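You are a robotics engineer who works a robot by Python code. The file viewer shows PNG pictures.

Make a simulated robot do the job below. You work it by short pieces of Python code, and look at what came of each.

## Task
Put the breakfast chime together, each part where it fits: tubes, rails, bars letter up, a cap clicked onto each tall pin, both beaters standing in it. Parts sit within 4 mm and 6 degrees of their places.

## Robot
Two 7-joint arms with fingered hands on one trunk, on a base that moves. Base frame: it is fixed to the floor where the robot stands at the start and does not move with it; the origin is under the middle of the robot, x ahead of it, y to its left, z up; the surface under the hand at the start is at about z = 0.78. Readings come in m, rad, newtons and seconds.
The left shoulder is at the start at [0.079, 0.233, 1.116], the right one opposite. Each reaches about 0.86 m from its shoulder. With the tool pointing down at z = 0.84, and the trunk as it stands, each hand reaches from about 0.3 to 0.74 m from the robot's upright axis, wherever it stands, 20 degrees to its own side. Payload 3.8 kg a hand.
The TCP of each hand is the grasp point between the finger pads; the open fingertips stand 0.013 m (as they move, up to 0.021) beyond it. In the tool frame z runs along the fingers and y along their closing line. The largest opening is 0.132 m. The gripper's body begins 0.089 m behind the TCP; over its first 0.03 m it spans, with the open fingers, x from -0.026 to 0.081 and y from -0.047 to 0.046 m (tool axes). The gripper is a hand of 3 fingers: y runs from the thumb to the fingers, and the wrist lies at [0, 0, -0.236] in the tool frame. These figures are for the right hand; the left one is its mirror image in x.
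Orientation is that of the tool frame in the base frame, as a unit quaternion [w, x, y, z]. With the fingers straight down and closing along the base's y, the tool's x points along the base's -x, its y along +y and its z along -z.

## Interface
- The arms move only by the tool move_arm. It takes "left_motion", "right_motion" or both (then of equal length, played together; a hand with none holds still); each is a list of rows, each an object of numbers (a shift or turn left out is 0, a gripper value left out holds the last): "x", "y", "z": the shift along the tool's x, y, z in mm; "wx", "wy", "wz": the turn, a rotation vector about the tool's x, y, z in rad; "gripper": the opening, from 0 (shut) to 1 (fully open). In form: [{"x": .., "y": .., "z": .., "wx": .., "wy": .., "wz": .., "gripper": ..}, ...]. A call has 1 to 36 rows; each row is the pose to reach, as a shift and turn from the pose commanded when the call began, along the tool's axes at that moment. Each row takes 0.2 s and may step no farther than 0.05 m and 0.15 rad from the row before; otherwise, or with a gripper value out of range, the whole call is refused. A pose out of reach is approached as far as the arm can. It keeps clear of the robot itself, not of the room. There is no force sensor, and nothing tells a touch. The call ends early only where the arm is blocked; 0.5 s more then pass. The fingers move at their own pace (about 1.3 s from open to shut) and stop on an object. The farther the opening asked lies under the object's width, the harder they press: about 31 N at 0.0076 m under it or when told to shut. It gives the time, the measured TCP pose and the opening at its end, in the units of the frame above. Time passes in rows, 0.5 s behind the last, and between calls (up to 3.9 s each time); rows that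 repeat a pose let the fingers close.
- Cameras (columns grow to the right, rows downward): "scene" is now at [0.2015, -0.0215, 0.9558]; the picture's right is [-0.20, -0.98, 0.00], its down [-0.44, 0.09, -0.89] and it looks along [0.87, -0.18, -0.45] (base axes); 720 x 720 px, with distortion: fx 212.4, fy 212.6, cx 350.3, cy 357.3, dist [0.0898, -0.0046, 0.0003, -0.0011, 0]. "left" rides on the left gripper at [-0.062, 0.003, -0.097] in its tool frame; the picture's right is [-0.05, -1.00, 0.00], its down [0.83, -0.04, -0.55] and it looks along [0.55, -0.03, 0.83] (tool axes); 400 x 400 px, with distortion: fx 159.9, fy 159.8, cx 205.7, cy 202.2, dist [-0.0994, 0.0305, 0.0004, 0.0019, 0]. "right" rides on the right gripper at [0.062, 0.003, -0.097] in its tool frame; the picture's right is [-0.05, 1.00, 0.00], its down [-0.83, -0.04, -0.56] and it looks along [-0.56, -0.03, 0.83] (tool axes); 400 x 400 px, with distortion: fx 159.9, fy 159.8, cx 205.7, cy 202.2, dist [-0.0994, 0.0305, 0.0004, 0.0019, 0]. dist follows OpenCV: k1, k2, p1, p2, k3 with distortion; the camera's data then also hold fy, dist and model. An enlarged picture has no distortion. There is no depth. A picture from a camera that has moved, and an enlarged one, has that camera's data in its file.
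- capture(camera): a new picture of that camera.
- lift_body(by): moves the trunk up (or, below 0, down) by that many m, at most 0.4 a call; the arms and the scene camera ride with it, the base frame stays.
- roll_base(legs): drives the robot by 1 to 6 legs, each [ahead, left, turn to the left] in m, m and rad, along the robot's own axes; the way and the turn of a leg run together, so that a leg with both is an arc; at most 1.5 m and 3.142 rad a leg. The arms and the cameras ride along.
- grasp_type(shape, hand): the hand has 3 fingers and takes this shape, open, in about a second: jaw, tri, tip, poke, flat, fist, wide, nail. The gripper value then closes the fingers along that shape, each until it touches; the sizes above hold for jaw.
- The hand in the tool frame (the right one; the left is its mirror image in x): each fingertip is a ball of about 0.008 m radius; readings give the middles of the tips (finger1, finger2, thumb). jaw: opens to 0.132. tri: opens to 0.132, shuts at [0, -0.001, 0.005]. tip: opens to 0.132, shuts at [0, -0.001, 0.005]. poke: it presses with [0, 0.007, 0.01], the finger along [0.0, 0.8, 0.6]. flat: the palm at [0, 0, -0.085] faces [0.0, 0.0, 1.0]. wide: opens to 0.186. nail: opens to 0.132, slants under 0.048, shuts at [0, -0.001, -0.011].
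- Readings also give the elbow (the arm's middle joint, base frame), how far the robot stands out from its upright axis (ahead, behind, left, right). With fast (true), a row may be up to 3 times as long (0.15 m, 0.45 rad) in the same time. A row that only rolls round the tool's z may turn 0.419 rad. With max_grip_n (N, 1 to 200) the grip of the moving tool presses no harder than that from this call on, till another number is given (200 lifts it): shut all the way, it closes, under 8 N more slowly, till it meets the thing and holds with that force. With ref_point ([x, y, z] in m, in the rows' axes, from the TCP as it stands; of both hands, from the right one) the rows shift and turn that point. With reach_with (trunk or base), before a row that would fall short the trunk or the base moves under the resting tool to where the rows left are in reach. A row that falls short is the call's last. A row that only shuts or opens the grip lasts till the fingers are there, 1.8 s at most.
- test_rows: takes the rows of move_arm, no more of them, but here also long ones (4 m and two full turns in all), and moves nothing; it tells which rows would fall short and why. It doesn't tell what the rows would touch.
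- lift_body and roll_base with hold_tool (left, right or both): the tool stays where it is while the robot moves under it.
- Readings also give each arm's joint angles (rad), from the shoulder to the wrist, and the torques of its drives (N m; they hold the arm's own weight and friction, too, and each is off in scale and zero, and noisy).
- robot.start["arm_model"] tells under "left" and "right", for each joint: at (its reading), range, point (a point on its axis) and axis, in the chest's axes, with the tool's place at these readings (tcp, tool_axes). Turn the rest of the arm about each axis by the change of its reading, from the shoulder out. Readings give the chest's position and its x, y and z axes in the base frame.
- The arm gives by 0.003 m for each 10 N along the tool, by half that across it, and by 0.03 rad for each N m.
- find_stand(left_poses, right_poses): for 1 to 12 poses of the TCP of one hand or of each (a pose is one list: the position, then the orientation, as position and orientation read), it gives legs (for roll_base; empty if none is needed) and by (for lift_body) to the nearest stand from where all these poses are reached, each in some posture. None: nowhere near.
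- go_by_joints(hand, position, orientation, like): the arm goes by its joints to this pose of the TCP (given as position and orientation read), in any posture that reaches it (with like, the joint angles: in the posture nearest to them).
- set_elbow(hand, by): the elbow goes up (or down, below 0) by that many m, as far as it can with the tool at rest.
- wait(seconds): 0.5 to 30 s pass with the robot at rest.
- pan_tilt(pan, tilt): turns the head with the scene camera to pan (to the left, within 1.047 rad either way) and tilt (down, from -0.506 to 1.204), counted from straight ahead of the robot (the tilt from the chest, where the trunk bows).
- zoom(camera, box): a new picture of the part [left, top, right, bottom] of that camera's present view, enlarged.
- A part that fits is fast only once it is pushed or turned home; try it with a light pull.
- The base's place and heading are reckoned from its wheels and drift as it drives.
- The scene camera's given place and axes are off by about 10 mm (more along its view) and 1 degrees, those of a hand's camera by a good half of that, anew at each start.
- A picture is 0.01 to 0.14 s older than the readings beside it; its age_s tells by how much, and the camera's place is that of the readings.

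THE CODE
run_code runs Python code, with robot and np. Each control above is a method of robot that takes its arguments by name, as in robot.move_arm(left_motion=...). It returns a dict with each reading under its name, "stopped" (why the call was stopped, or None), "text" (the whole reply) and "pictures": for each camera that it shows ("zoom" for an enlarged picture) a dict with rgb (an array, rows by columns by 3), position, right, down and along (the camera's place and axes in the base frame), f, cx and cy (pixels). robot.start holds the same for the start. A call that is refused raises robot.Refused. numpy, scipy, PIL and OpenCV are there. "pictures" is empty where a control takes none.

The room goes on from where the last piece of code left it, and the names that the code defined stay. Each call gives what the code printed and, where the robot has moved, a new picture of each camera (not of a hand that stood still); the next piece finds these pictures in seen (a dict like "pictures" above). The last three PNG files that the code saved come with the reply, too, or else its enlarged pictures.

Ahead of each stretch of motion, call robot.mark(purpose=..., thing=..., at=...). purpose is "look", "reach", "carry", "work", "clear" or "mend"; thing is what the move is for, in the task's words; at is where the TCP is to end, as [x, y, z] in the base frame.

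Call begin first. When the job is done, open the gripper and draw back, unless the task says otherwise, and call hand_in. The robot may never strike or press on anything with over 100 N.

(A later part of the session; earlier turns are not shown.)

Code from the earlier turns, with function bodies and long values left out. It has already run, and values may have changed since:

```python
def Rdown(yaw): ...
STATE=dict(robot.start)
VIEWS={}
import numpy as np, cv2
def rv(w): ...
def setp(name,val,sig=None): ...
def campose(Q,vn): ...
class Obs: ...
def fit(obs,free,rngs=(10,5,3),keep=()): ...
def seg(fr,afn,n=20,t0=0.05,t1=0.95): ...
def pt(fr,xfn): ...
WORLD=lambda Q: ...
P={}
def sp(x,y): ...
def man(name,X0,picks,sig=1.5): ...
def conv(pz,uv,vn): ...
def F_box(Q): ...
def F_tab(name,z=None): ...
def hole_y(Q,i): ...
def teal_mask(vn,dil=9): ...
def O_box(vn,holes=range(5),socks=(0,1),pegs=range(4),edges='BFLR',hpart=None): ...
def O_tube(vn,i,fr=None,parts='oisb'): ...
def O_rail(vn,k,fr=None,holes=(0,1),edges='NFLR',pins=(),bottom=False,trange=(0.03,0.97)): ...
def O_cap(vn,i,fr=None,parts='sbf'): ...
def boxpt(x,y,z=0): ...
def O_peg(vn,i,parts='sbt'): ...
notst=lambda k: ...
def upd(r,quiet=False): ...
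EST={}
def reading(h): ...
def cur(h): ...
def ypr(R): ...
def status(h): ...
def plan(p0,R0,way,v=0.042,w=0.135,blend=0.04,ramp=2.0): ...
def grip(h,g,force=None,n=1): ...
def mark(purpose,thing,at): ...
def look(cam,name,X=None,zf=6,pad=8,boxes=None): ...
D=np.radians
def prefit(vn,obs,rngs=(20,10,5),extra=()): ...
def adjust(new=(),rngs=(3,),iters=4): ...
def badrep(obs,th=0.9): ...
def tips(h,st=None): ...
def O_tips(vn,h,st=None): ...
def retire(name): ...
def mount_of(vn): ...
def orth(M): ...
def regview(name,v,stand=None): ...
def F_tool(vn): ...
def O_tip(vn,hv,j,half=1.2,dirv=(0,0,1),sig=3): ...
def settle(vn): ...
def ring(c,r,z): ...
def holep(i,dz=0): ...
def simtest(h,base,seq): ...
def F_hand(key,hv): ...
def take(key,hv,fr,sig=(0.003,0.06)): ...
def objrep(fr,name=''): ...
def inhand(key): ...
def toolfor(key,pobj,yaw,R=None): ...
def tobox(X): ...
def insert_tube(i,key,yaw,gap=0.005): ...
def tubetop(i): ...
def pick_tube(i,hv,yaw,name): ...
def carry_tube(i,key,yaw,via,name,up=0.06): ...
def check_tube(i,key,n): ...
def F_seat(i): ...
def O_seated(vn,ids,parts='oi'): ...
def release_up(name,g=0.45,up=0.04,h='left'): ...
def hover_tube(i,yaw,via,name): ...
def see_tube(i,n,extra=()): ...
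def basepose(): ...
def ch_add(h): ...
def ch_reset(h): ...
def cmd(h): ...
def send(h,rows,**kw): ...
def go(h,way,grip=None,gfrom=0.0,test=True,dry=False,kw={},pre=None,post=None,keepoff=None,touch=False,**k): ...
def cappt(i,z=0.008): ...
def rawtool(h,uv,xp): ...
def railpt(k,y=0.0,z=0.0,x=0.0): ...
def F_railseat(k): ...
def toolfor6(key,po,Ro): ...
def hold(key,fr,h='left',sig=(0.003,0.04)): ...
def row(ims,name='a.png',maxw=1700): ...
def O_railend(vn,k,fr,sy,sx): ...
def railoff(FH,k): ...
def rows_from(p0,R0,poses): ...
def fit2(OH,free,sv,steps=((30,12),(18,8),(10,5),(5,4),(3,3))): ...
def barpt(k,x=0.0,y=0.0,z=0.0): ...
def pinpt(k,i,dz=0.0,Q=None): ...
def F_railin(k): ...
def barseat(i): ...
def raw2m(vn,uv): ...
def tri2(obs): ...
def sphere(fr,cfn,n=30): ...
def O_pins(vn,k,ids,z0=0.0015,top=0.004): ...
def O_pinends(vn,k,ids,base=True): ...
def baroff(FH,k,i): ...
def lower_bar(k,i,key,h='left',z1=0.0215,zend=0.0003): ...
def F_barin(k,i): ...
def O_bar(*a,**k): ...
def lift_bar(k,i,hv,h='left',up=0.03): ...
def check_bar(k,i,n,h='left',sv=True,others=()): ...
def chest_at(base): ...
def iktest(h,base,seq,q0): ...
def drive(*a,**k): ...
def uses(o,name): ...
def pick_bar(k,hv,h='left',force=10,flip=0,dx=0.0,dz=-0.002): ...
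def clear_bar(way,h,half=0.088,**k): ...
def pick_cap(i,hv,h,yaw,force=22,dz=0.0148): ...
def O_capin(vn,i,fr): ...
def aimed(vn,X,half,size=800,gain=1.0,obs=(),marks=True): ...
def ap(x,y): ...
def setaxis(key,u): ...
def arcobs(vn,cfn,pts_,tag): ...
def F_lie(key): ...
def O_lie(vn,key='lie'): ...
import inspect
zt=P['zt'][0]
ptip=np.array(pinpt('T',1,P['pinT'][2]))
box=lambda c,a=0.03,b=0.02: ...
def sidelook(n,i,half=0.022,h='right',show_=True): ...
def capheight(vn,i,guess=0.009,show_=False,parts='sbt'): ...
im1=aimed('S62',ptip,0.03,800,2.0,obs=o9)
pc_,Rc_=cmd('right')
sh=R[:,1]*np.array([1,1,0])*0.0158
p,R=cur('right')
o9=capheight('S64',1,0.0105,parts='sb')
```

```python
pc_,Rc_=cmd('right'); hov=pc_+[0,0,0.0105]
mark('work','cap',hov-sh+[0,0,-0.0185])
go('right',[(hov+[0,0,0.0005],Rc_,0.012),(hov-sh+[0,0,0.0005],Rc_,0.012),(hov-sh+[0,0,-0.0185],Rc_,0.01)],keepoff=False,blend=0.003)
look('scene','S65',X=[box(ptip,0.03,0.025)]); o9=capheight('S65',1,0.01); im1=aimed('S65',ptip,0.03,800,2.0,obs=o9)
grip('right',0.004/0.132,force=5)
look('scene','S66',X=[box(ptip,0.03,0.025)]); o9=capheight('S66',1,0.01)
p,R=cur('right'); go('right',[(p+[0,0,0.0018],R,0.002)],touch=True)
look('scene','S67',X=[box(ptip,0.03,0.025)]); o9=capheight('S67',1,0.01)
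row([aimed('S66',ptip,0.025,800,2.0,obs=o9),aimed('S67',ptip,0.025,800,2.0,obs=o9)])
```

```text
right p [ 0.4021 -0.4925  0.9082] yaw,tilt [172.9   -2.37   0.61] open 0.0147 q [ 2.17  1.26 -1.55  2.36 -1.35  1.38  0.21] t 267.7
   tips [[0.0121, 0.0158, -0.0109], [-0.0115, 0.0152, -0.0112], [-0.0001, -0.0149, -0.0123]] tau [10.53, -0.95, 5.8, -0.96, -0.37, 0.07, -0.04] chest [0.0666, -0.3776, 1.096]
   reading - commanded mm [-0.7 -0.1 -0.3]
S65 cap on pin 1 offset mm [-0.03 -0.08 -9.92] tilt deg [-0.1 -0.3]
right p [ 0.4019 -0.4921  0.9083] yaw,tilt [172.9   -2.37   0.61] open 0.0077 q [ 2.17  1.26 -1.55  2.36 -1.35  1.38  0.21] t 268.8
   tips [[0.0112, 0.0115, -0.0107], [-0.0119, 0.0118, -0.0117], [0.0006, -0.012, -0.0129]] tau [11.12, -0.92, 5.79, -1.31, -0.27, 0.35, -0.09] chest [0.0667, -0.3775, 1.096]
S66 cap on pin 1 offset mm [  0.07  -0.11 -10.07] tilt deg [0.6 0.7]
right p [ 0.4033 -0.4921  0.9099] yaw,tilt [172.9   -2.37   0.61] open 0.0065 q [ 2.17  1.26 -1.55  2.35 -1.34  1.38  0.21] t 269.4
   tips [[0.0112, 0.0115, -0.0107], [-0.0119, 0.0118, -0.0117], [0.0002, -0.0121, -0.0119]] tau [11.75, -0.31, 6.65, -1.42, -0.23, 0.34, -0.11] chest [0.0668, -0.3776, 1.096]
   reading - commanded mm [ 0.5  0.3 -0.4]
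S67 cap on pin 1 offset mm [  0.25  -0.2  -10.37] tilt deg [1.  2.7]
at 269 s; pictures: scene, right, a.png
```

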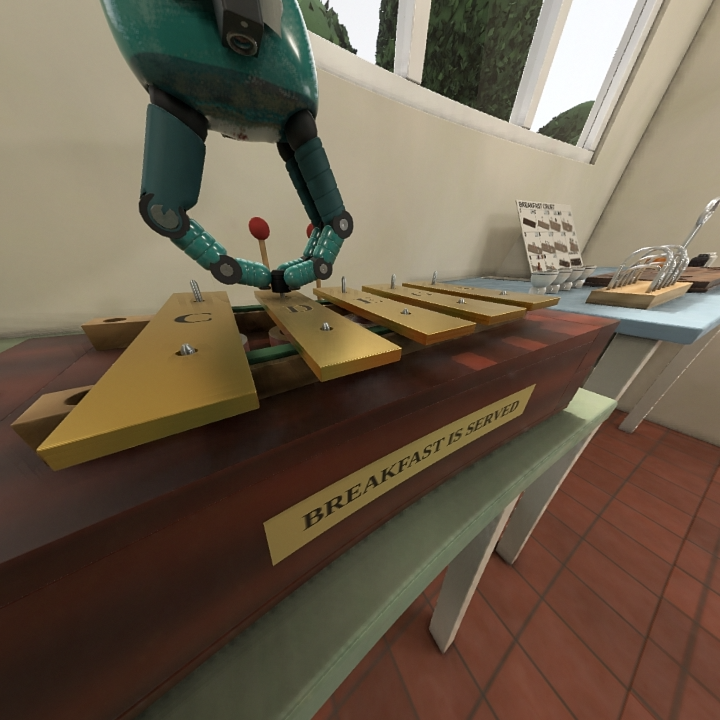

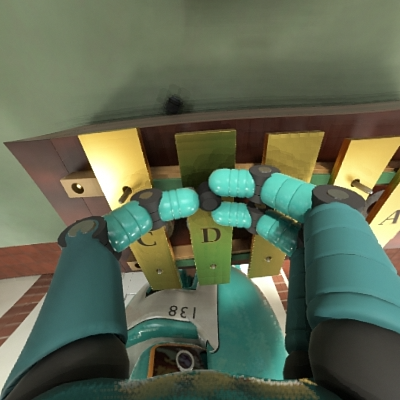

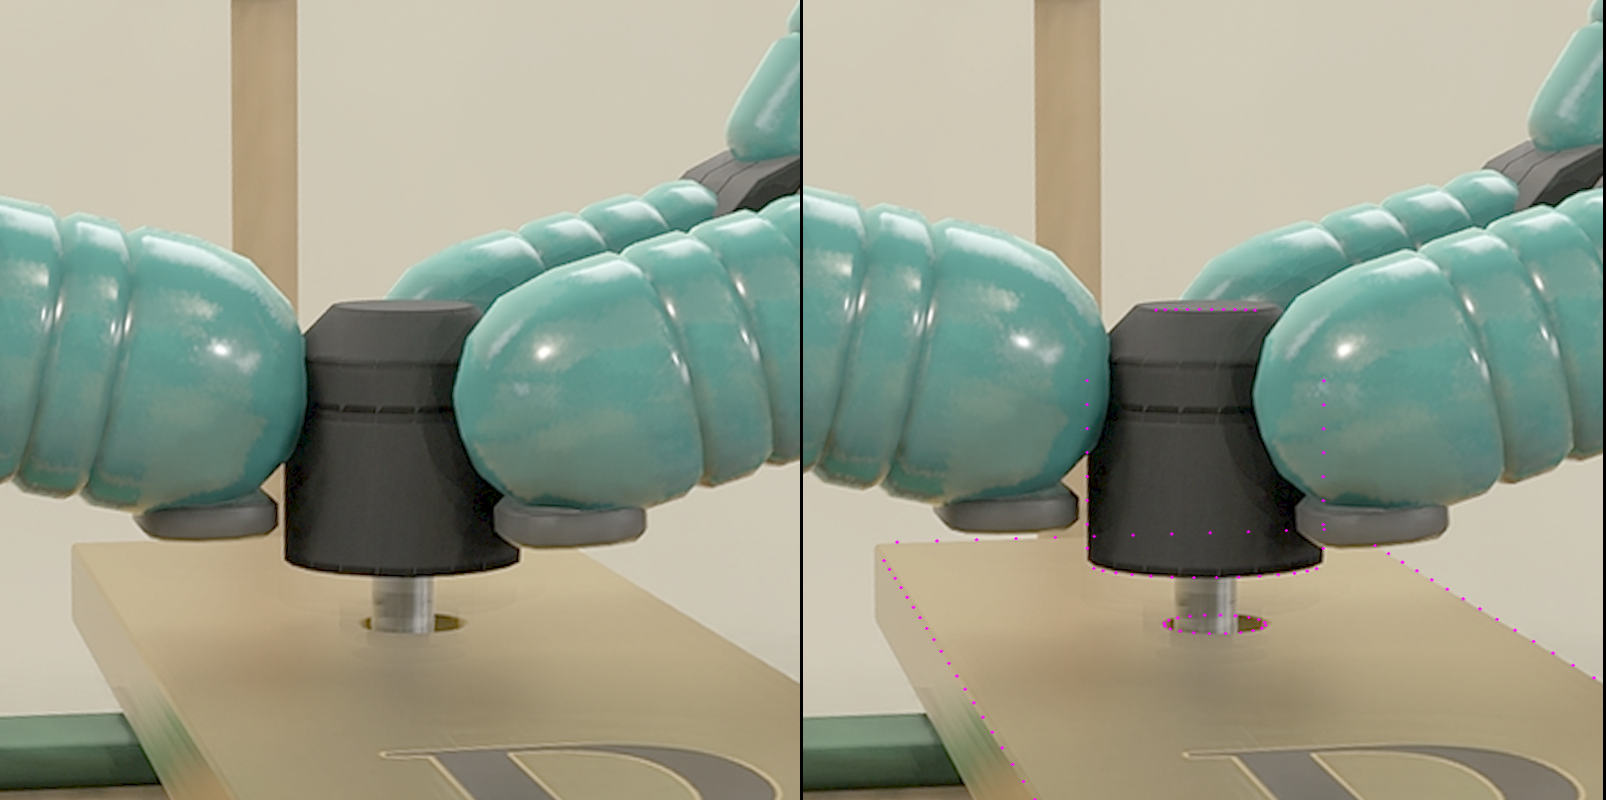

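```python
look('scene','S68',boxes=[(120,0,360,200)],zf=3)
T68=reading('right')
print(P['box'],P['bdim'],P['lie'],P['bw'],P['bdC'],P['bdD'],P['bdA'],P['rw'],P['rdT'])
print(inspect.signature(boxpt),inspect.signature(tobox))
yb=P['box'][2]; XB=np.array([np.cos(yb),np.sin(yb),0]); YB=np.array([-np.sin(yb),np.cos(yb),0]); BC=np.r_[P['box'][:2],0]
Cl=np.r_[P['lie'][:2],zt+0.0074]; print('cap in box',(Cl-BC)@XB,(Cl-BC)@YB)
for i in range(5):
    pb,Rb=F_barin('CDEGA'[i],i)(P); print(i,(pb-BC)@XB,(pb-BC)@YB,pb[2], (np.array(pinpt('T',i,0))-BC)@XB,(np.array(pinpt('T',i,0))-BC)@YB)
Rp=rv(YB*D(6.5))@Rdown(D(180)+yb); print(Rp.round(3))
def pushpose(wd,y,hin,R=Rp,tip=np.array([-0.012,0.038,0.005])):
    "TCP for the inner fingertip's middle at wall distance wd, box y, height hin"
    return BC+XB*(P['bdim'][0]+wd)+YB*y+[0,0,zt+hin]-R@tip
y0=(Cl-BC)@YB-0.026
ph=pushpose(0.019,y0,0.055); print(ph)
p,R=cur('right')
way=[(p+[0,0,0.04],R,0.02),(np.array([ph[0],ph[1],0.965]),Rp),(ph,Rp,0.03)]
go('right',way,dry=True,grip=0.06/0.132,gfrom=1.2,pre=0.016/0.132,keepoff=False)
```

```text
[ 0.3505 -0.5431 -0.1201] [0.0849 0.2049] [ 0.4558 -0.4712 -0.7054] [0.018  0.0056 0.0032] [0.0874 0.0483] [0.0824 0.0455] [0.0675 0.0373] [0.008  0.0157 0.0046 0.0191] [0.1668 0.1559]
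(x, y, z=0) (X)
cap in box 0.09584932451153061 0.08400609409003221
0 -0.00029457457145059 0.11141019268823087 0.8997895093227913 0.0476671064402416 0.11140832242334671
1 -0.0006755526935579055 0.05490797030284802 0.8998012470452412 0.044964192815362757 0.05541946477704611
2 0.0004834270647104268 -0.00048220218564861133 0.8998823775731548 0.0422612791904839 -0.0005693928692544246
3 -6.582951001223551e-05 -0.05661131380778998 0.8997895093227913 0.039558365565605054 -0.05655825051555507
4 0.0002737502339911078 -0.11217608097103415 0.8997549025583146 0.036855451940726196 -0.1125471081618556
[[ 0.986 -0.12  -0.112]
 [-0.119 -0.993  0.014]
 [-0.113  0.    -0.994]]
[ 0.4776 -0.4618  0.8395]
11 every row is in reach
at 269 s; pictures: scene, 2047_zoom.png, 2048_zoom.png
```

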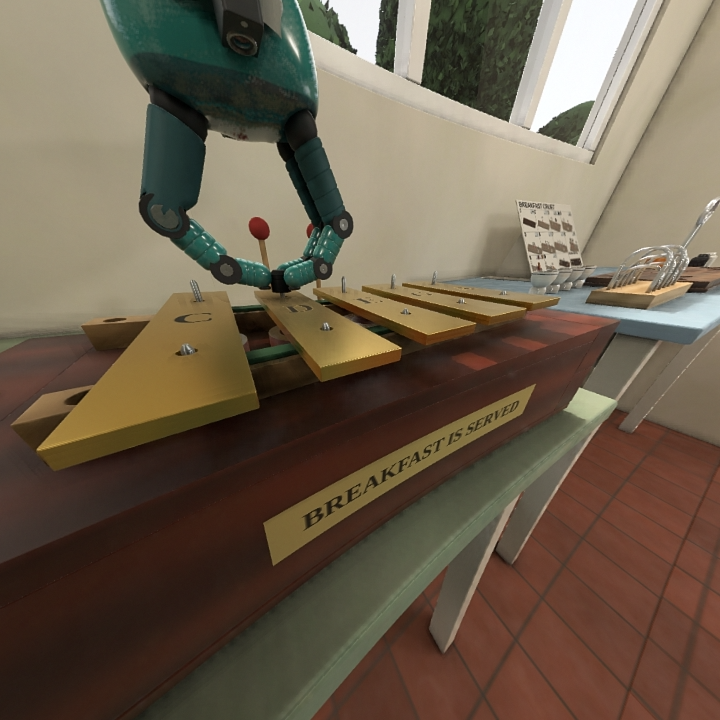

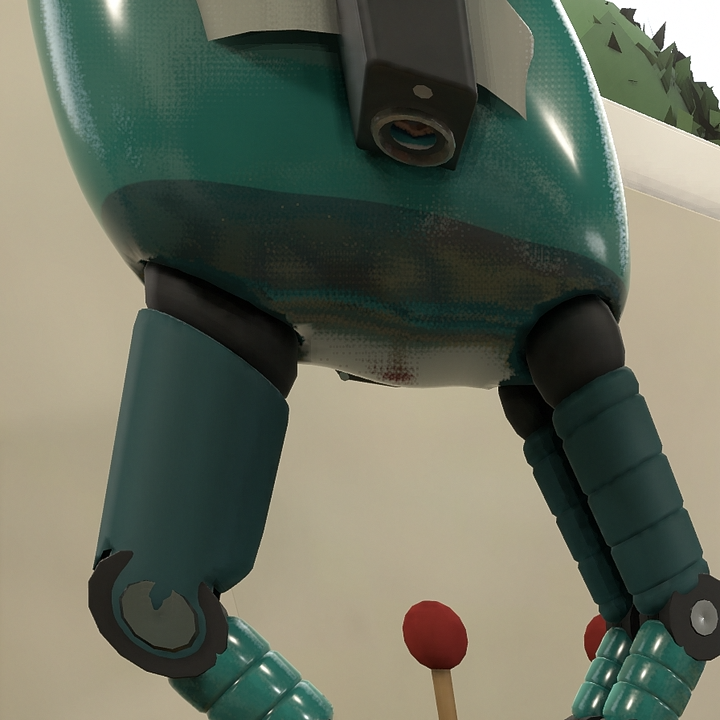

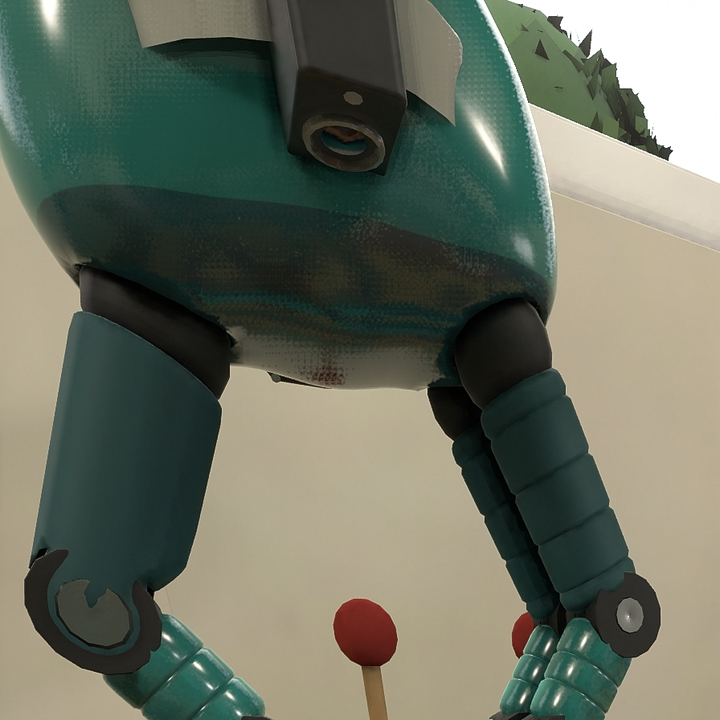

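```python
mark('mend','fallen cap',ph)
go('right',way,grip=0.06/0.132,gfrom=1.2,pre=0.016/0.132,keepoff=False)
look('scene','S69',boxes=[(130,60,370,330)],zf=3); T69=reading('right')
look('right','R69',zf=3)
o=O_box('R69'); ol=O_lie('R69')
prefit('R69',o); print(P['v_R69']*1000)
row([aimed('R69',Cl+[0,0,0.03],0.11,800,1.6,obs=o+ol),aimed('S69',ptip+[0.05,0,0.03],0.08,800,1.6)])
```

```text
right p [ 0.4776 -0.4609  0.84  ] yaw,tilt [173.12   0.73   6.39] open 0.0596 q [ 2.    1.1  -1.62  1.98 -1.38  1.28 -0.06] t 272.7
   tips [[0.0121, 0.0385, -0.0032], [-0.0117, 0.0381, -0.0032], [0.0003, -0.0384, -0.0041]] tau [13.94, 0.2, 7.39, -0.85, -0.33, 0.07, -0.02] chest [0.0669, -0.3782, 1.0962]
   reading - commanded mm [-0.   0.8  0.5]
[ 1.3307 -0.0811 -0.8177  4.7856 -3.2032  1.7483]
at 273 s; pictures: scene, right, a.png
```

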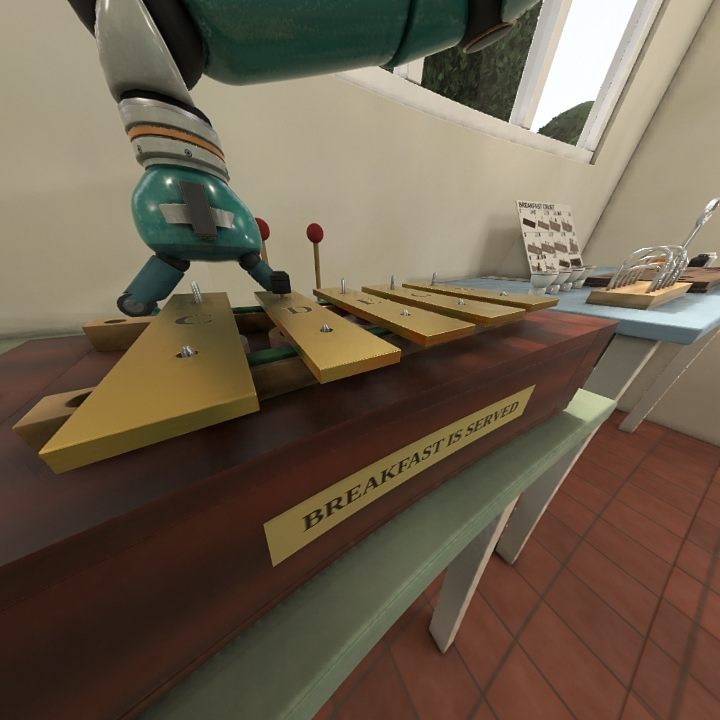

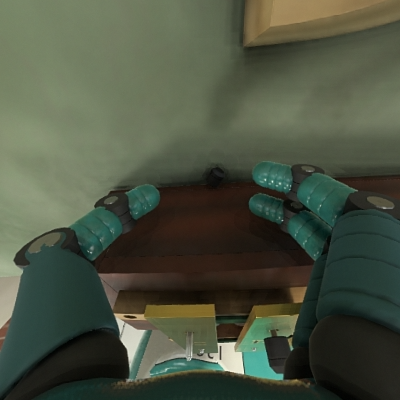

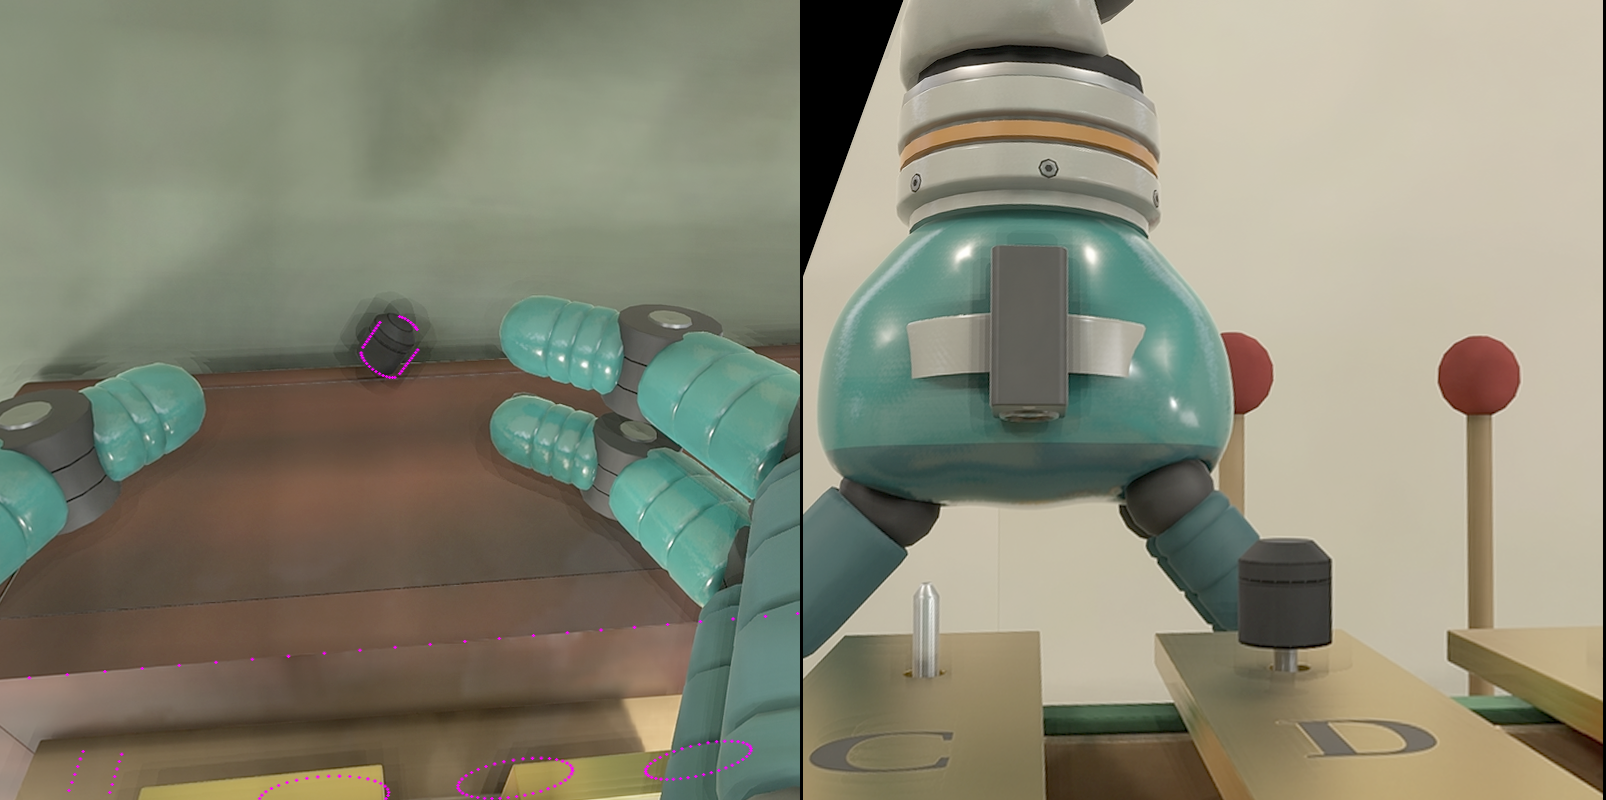

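```python
def ray(vn,uv):
    v=VIEWS[vn]; pc,Rc=campose(P,vn); d=Rc@np.array([(uv[0]-v['cx'])/v['f'],(uv[1]-v['cy'])/v['f'],1]); return pc,d/np.linalg.norm(d)
im2=aimed('S69',ptip+[0.05,0,0.03],0.08,800,1.6); a69=[ap(187,406),ap(265,404)]
p68,R68=T68
im1=aimed('S68',p68+R68@np.array([-0.045,0,-0.12]),0.04,800,2.0); print(a69)
row([im1])
fit(O_lie('R69'),['lie'],(4,3)); print(P['lie'])
```

```text
[array([204.1486, 494.271 ]), array([264.5788, 493.8825])]
[ 0.4557 -0.4708 -0.9012]
at 273 s; pictures: a.png
```

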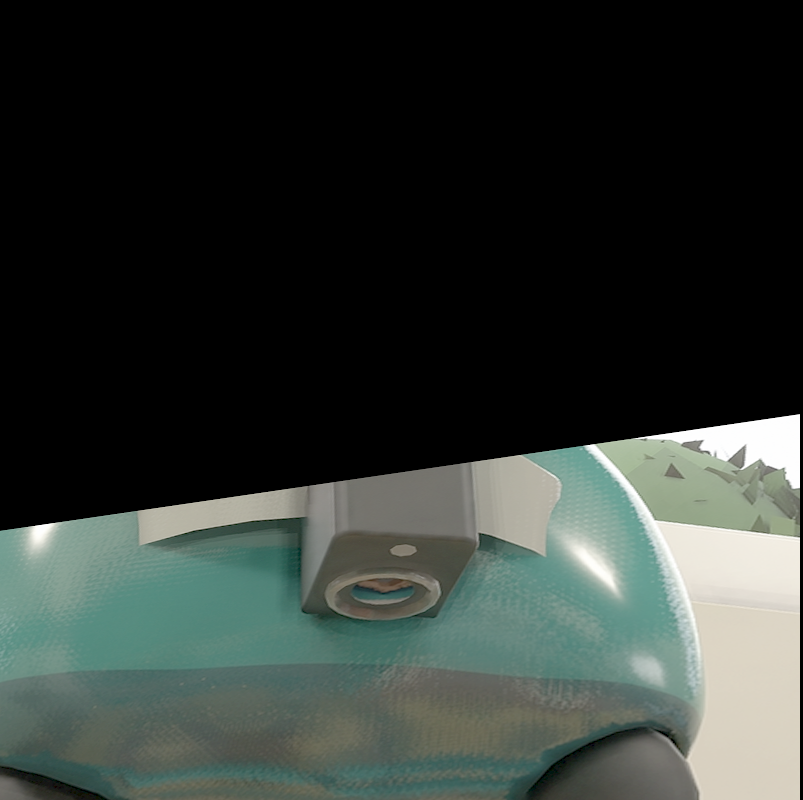

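```python
a68=[ap(335,535),ap(478,540)]
def tri_tool(pairs):
    A=np.zeros((3,3));b=np.zeros(3)
    for vn,uv,(p_,R_) in pairs:
        c,d=ray(vn,uv); c=R_.T@(c-p_); d=R_.T@d; M=np.eye(3)-np.outer(d,d); A+=M; b+=M@c
    return np.linalg.solve(A,b)
for u,v in zip(a68,a69): print(tri_tool([('S68',u,T68),('S69',v,T69)]).round(4))
look('right','R70',X=[box(Cl,0.02,0.015)])
P['v_R70']=P['v_R69'].copy()
ol=O_lie('R70'); fit(ol,['lie'],(8,4,3)); print(P['lie'],np.degrees(P['lie'][2]))
row([aimed('R70',Cl,0.02,800,2.2,obs=ol)])
```

```text
[-0.0456 -0.0066 -0.1038]
[-0.0449  0.0077 -0.1045]
[ 0.4565 -0.4701 -0.7563] -43.330479236193725
at 273 s; pictures: a.png
```

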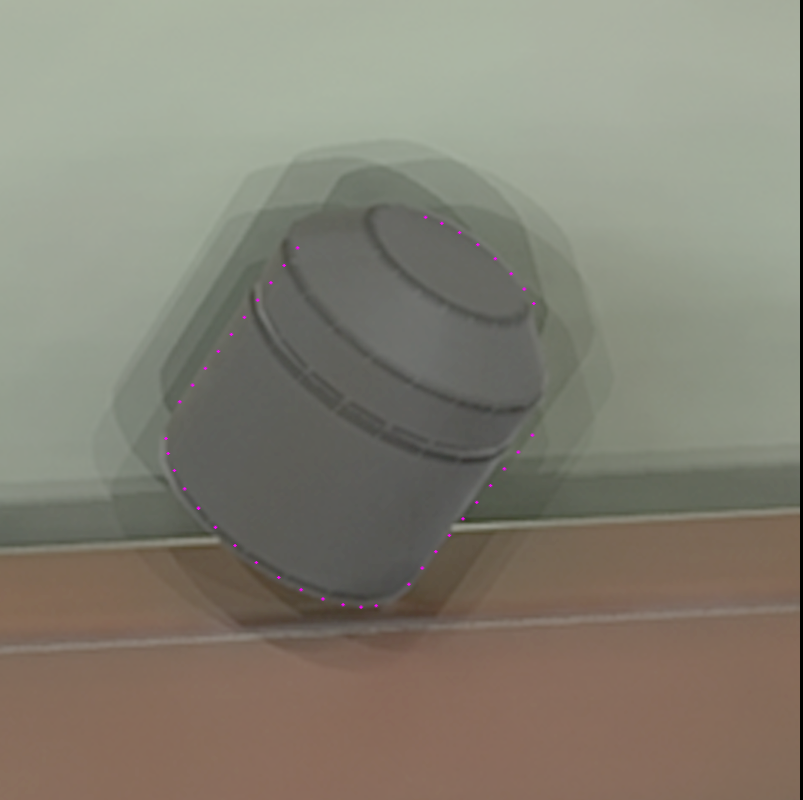

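```python
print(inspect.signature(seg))
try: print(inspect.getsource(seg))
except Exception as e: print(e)
def O_wall(vn,y0=0.0,y1=0.2):
    def mk(z):
        def f(Q,cam):
            a=Q['box'][2]; X=np.array([np.cos(a),np.sin(a),0]); Y=np.array([-np.sin(a),np.cos(a),0])
            return np.r_[Q['box'][:2],Q['zt'][0]+z(Q)]+X*Q['bdim'][0]+np.linspace(y0,y1,40)[:,None]*Y
        return f
    return [Obs(vn,mk(lambda Q:0.0),tag='wall foot',thr=1.0),Obs(vn,mk(lambda Q:Q['hb'][0]),tag='wall top',thr=1.0)]
print(P['hb'])
ow=O_wall('R69'); ob=O_bar('R69','C',F_barin('C',0))+O_bar('R69','D',F_barin('D',1))+O_pins('R69','T',[0],z0=0.007)
im0=aimed('R69',Cl+[0,0,0.06],0.14,800,1.8,obs=ow+ob)
prefit('R69',ow+ob,(8,4,3)); print(P['v_R69']*1000)
row([im0,aimed('R69',Cl+[0,0,0.06],0.14,800,1.8,obs=ow+ob)])
```

```text
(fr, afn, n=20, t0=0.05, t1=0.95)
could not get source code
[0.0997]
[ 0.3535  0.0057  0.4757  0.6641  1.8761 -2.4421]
at 273 s; pictures: a.png
```

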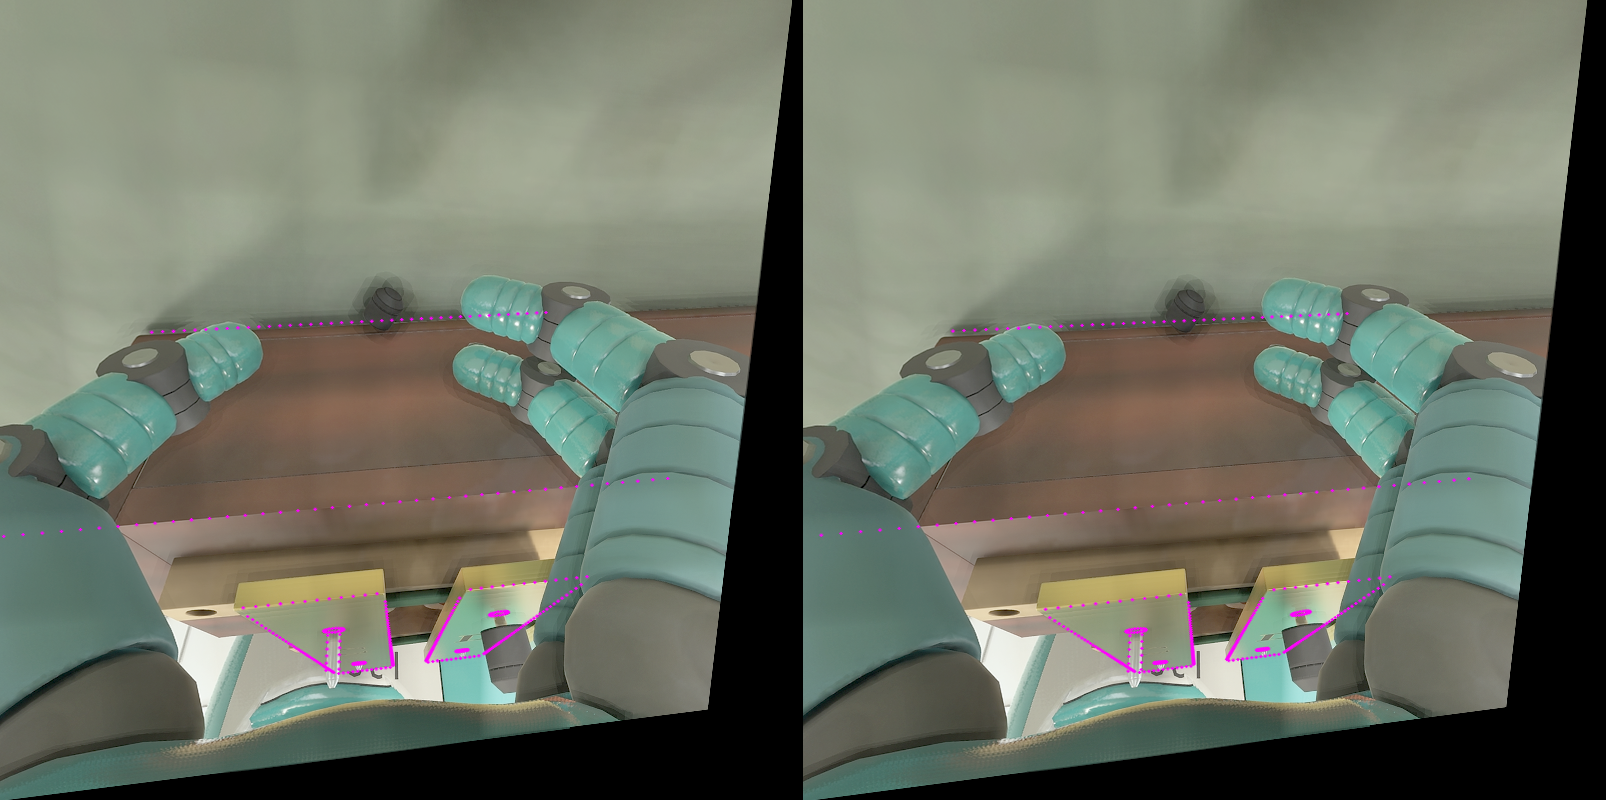

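```python
P['v_R70']=P['v_R69'].copy(); fit(O_lie('R70'),['lie'],(8,4,3)); Cl=np.r_[P['lie'][:2],zt+0.0074]; print('cap in box',(Cl-BC)@XB-P['bdim'][0],(Cl-BC)@YB,np.degrees(P['lie'][2]))
settle('R69'); E=EST['right']
upd(robot.grasp_type(shape='jaw',hand='right')); status('right'); EST['right']=E
tip=np.array([-0.012,0.074,0.005]); y0=(Cl-BC)@YB-0.0225
p1=pushpose(0.0125,y0,0.035,tip=tip); p2=pushpose(0.0105,y0,0.0118,tip=tip); print(p1,p2)
mark('mend','fallen cap',p2)
go('right',[(p1,Rp,0.02),(p2,Rp,0.01)],blend=0.01,keepoff=True)
look('right','R71',zf=4)
ow=O_wall('R71'); ob=O_bar('R71','C',F_barin('C',0))+O_pins('R71','T',[0],z0=0.007); ol=O_lie('R71')
prefit('R71',ow+ob+ol,(8,4,3)); print(P['v_R71']*1000)
settle('R71'); p,R=cur('right')
for t in np.array(STATE['right_fingertips']): q=p+R@t; print('tip wall dist',((q-BC)@XB-P['bdim'][0]).round(4),'y',((q-BC)@YB).round(4),'h',(q[2]-zt).round(4))
row([aimed('R71',Cl+[0,0,0.03]+YB*0.04,0.12,800,1.8,obs=ow+ob+ol),aimed('R71',Cl-YB*0.01,0.035,800,2.0,obs=ow+ol)])
```

```text
cap in box 0.011108217288326103 0.08586473358975501 -37.00186248273554
right p [ 0.4777 -0.4618  0.8397] yaw,tilt [173.12   0.72   6.16] open 0.1248 q [ 2.    1.1  -1.62  1.98 -1.38  1.28 -0.06] t 273.6
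   tips [[0.0117, 0.0704, 0.006], [-0.0118, 0.0708, 0.0053], [0.0006, -0.0741, 0.0037]] tau [13.61, 0.8, 6.82, -0.7, -0.28, 0.08, -0.11] chest [0.067, -0.3781, 1.0961]
[ 0.4761 -0.4199  0.8195] [ 0.4741 -0.4197  0.7963]
right p [ 0.475  -0.4195  0.7965] yaw,tilt [173.01   0.85   6.38] open 0.1311 q [ 1.95  0.94 -1.63  1.9  -1.45  1.23  0.01] t 275.4
   tips [[0.0119, 0.0736, 0.0049], [-0.0118, 0.074, 0.0044], [-0.0008, -0.0755, 0.0037]] tau [14.53, 0.7, 6.92, -0.07, -0.39, 0.01, -0.05] chest [0.067, -0.3781, 1.0961]
   reading - commanded mm [0.3 0.2 0. ]
[ 0.1261  0.4021  0.1435 -1.0376  3.3742 -3.3942]
tip wall dist 0.0348 y 0.0638 h 0.0098
tip wall dist 0.0113 y 0.0633 h 0.013
tip wall dist 0.0216 y 0.2128 h 0.0124
at 275 s; pictures: scene, right, a.png
```

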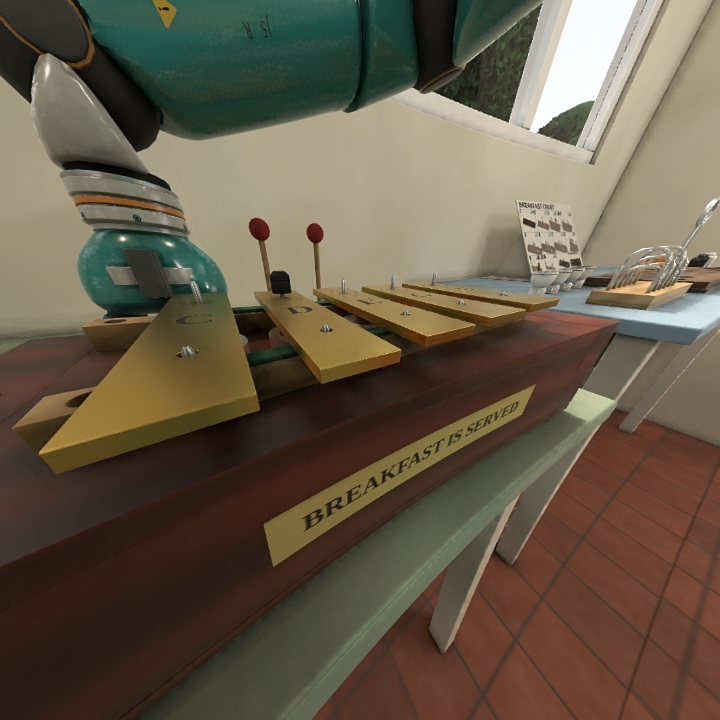

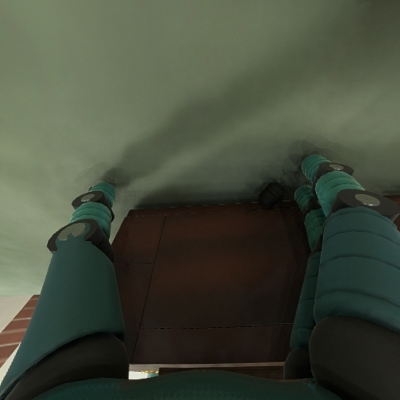

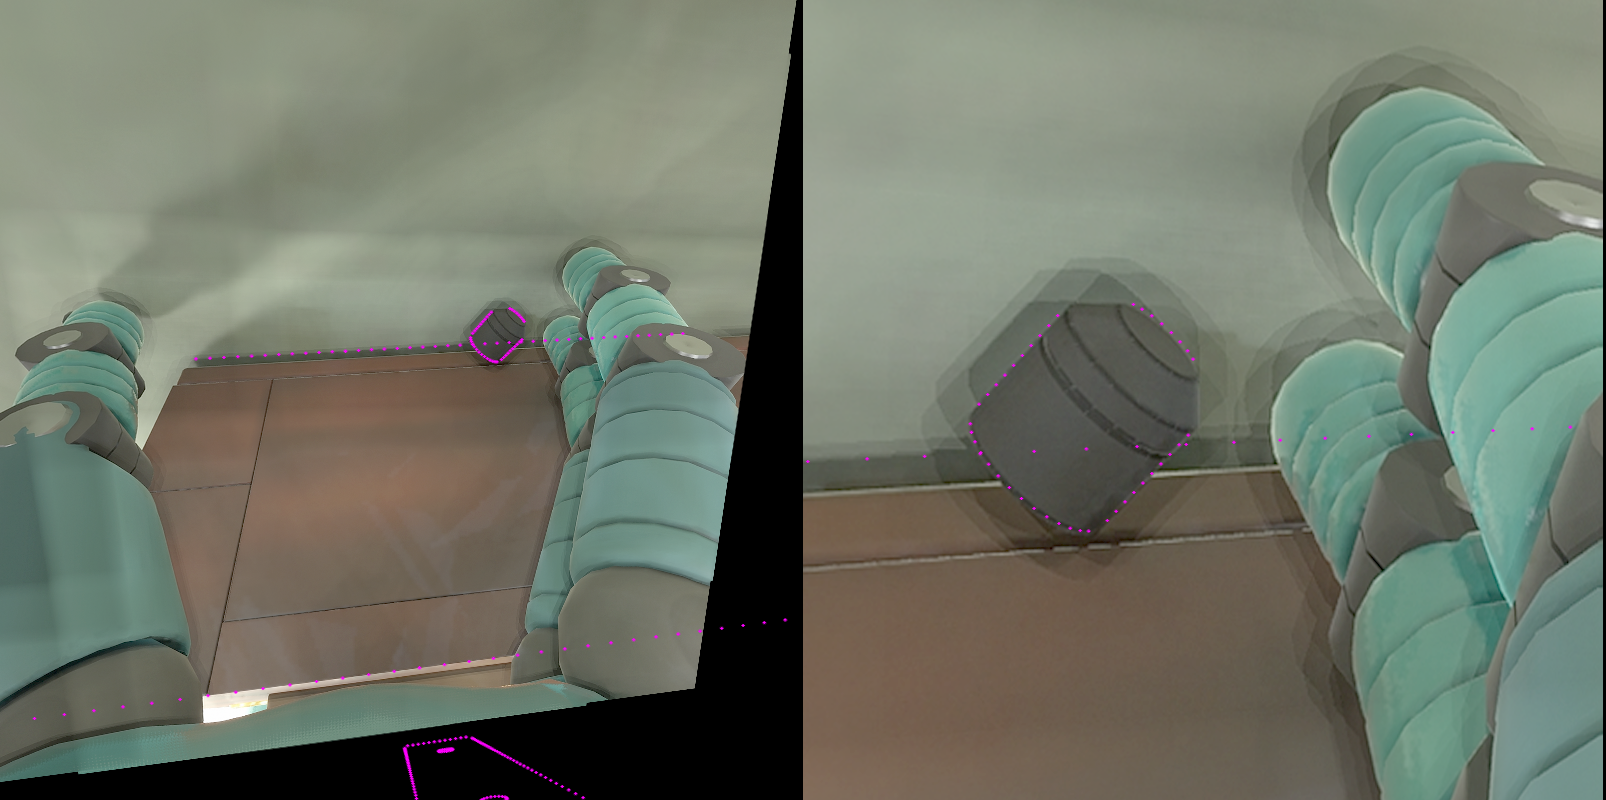

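```python
p,R=cur('right'); u=lambda a:np.array([np.cos(D(a)),np.sin(D(a)),0])
pa=p-XB*0.002+YB*0.005+[0,0,-0.0012]; pb=pa+u(74)*0.025
mark('mend','fallen cap',pb)
go('right',[(pa,R,0.004),(pb,R,0.004)],blend=0.002,touch=True)
look('right','R72',zf=4)
ow=O_wall('R72')[1:]
p,R=cur('right')
for t in np.array(STATE['right_fingertips']): q=p+R@t; print('tip wall dist',((q-BC)@XB-P['bdim'][0]).round(4),'y',((q-BC)@YB).round(4),'h',(q[2]-zt).round(4))
row([aimed('R72',Cl+[0,0,0.03]+YB*0.06,0.12,800,1.8,obs=ow),aimed('R72',Cl+YB*0.02,0.04,800,2.0,obs=O_lie('R72'))])
```

```text
right p [ 0.4807 -0.3916  0.7949] yaw,tilt [173.01   0.74   6.38] open 0.1311 q [ 1.96  0.85 -1.64  1.81 -1.43  1.23  0.02] t 277.6
   tips [[0.0119, 0.0736, 0.0049], [-0.0118, 0.074, 0.0044], [-0.0008, -0.0755, 0.0037]] tau [15.21, 0.73, 7.06, -0.53, -0.31, 0.12, -0.07] chest [0.0669, -0.3787, 1.0979]
   reading - commanded mm [ 0.4 -1.1 -0.4]
tip wall dist 0.0373 y 0.0924 h 0.0079
tip wall dist 0.0138 y 0.0921 h 0.0111
tip wall dist 0.025 y 0.2416 h 0.0104
at 278 s; pictures: scene, right, a.png
```

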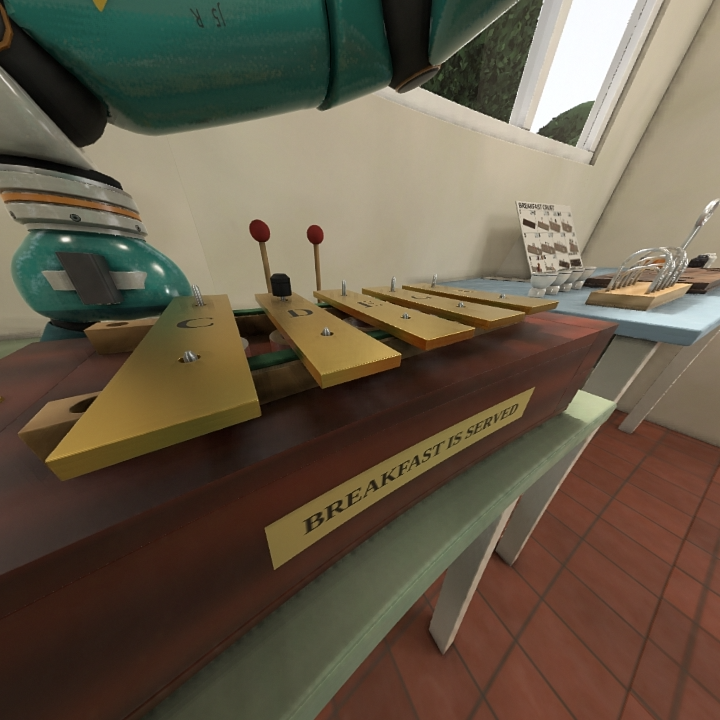

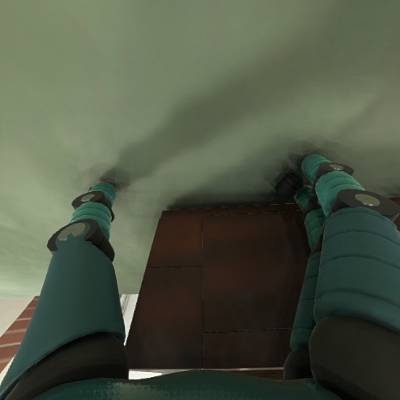

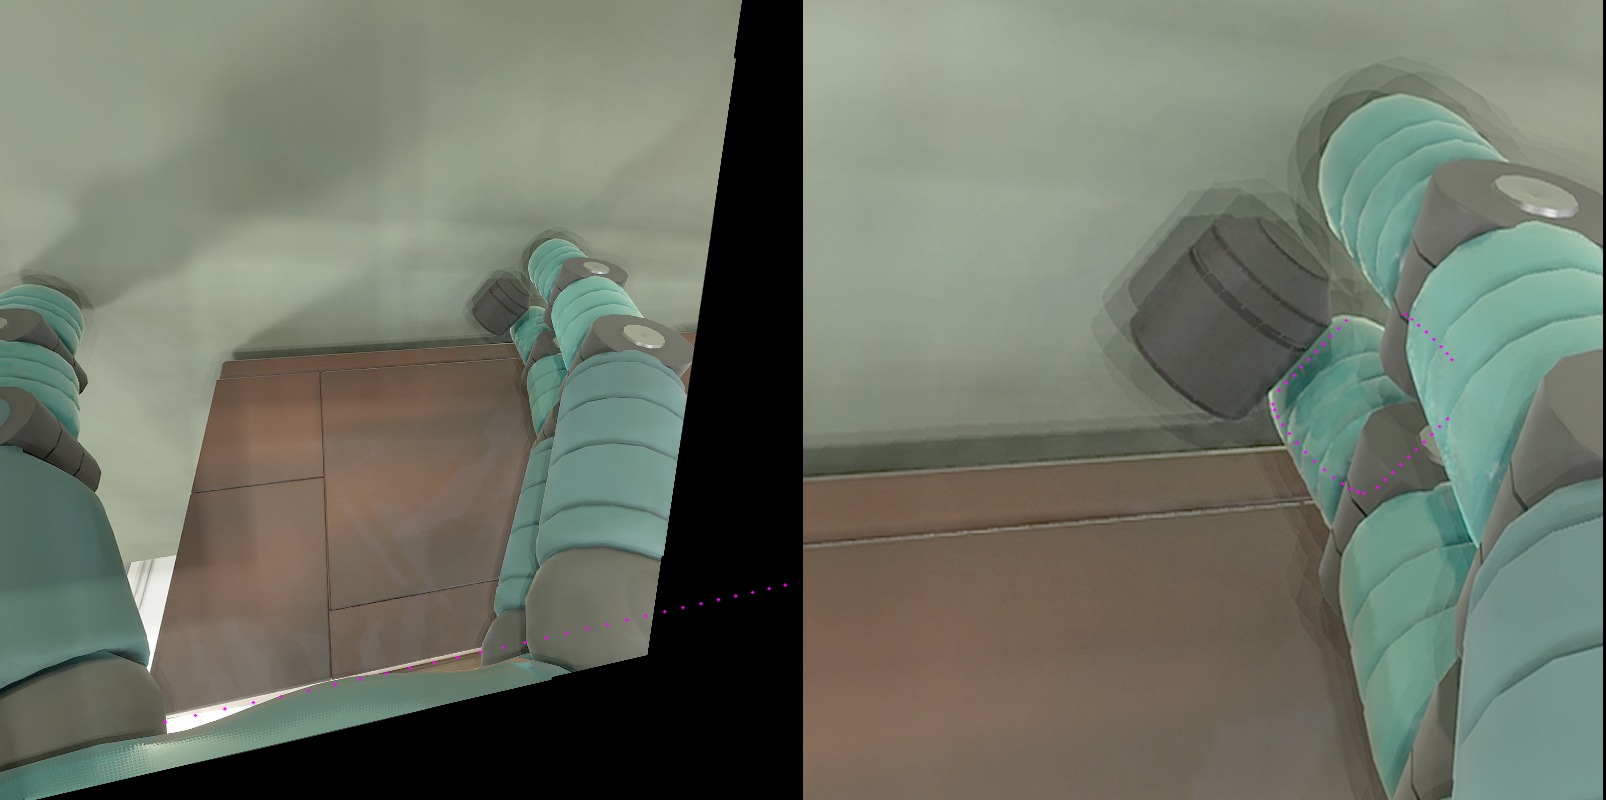

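```python
def refit_lie(vn,guess):
    setp('lie',np.array(guess,float),[0.01,0.01,0.5]); ol=O_lie(vn); fit(ol,['lie'],(10,6,3)); C_=np.r_[P['lie'][:2],zt+0.0074]
    print('lie',P['lie'][:2].round(4),'axis',np.degrees(P['lie'][2]).round(1),'wall dist',((C_-BC)@XB-P['bdim'][0]).round(4),'box y',((C_-BC)@YB).round(4)); return C_,ol
def back_to_plane(vn,uv,z):
    c,d=ray(vn,uv); return c+d*(z-c[2])/d[2]
g=back_to_plane('R72',ap(1230-803,315),zt+0.0074); print(g)
Cl,ol=refit_lie('R72',[g[0],g[1],D(-38)])
im=aimed('R72',Cl,0.025,800,2.0,obs=ol)
roll=np.degrees(P['lie'][2])+90; print(roll); assert 40<roll<65
p,R=cur('right'); pb=p+u(roll+2)*0.05+[0,0,0.0004]
mark('mend','fallen cap',pb)
go('right',[(pb,R,0.006)],touch=True)
look('right','R73',zf=4); Cl,ol=refit_lie('R73',list(Cl[:2]+u(roll)[:2]*0.05)+[P['lie'][2]])
row([im,aimed('R73',Cl,0.035,800,2.0,obs=ol)])
```

```text
[ 0.4689 -0.451   0.7882]
lie [ 0.4695 -0.4518] axis -36.0 wall dist 0.0222 box y 0.1049
53.97057150005437
right p [ 0.5081 -0.3492  0.7968] yaw,tilt [173.01   0.74   6.38] open 0.1311 q [ 1.96  0.71 -1.61  1.6  -1.39  1.27 -0.06] t 280.1
   tips [[0.0119, 0.0736, 0.0049], [-0.0118, 0.074, 0.0044], [-0.0008, -0.0755, 0.0037]] tau [16.3, 1.07, 7.14, -0.78, -0.31, 0.05, -0.06] chest [0.0669, -0.3787, 1.0979]
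   reading - commanded mm [-0.1 -0.2  1.1]
lie [ 0.4982 -0.41  ] axis -29.3 wall dist 0.0457 box y 0.1499
at 281 s; pictures: scene, right, a.png
```

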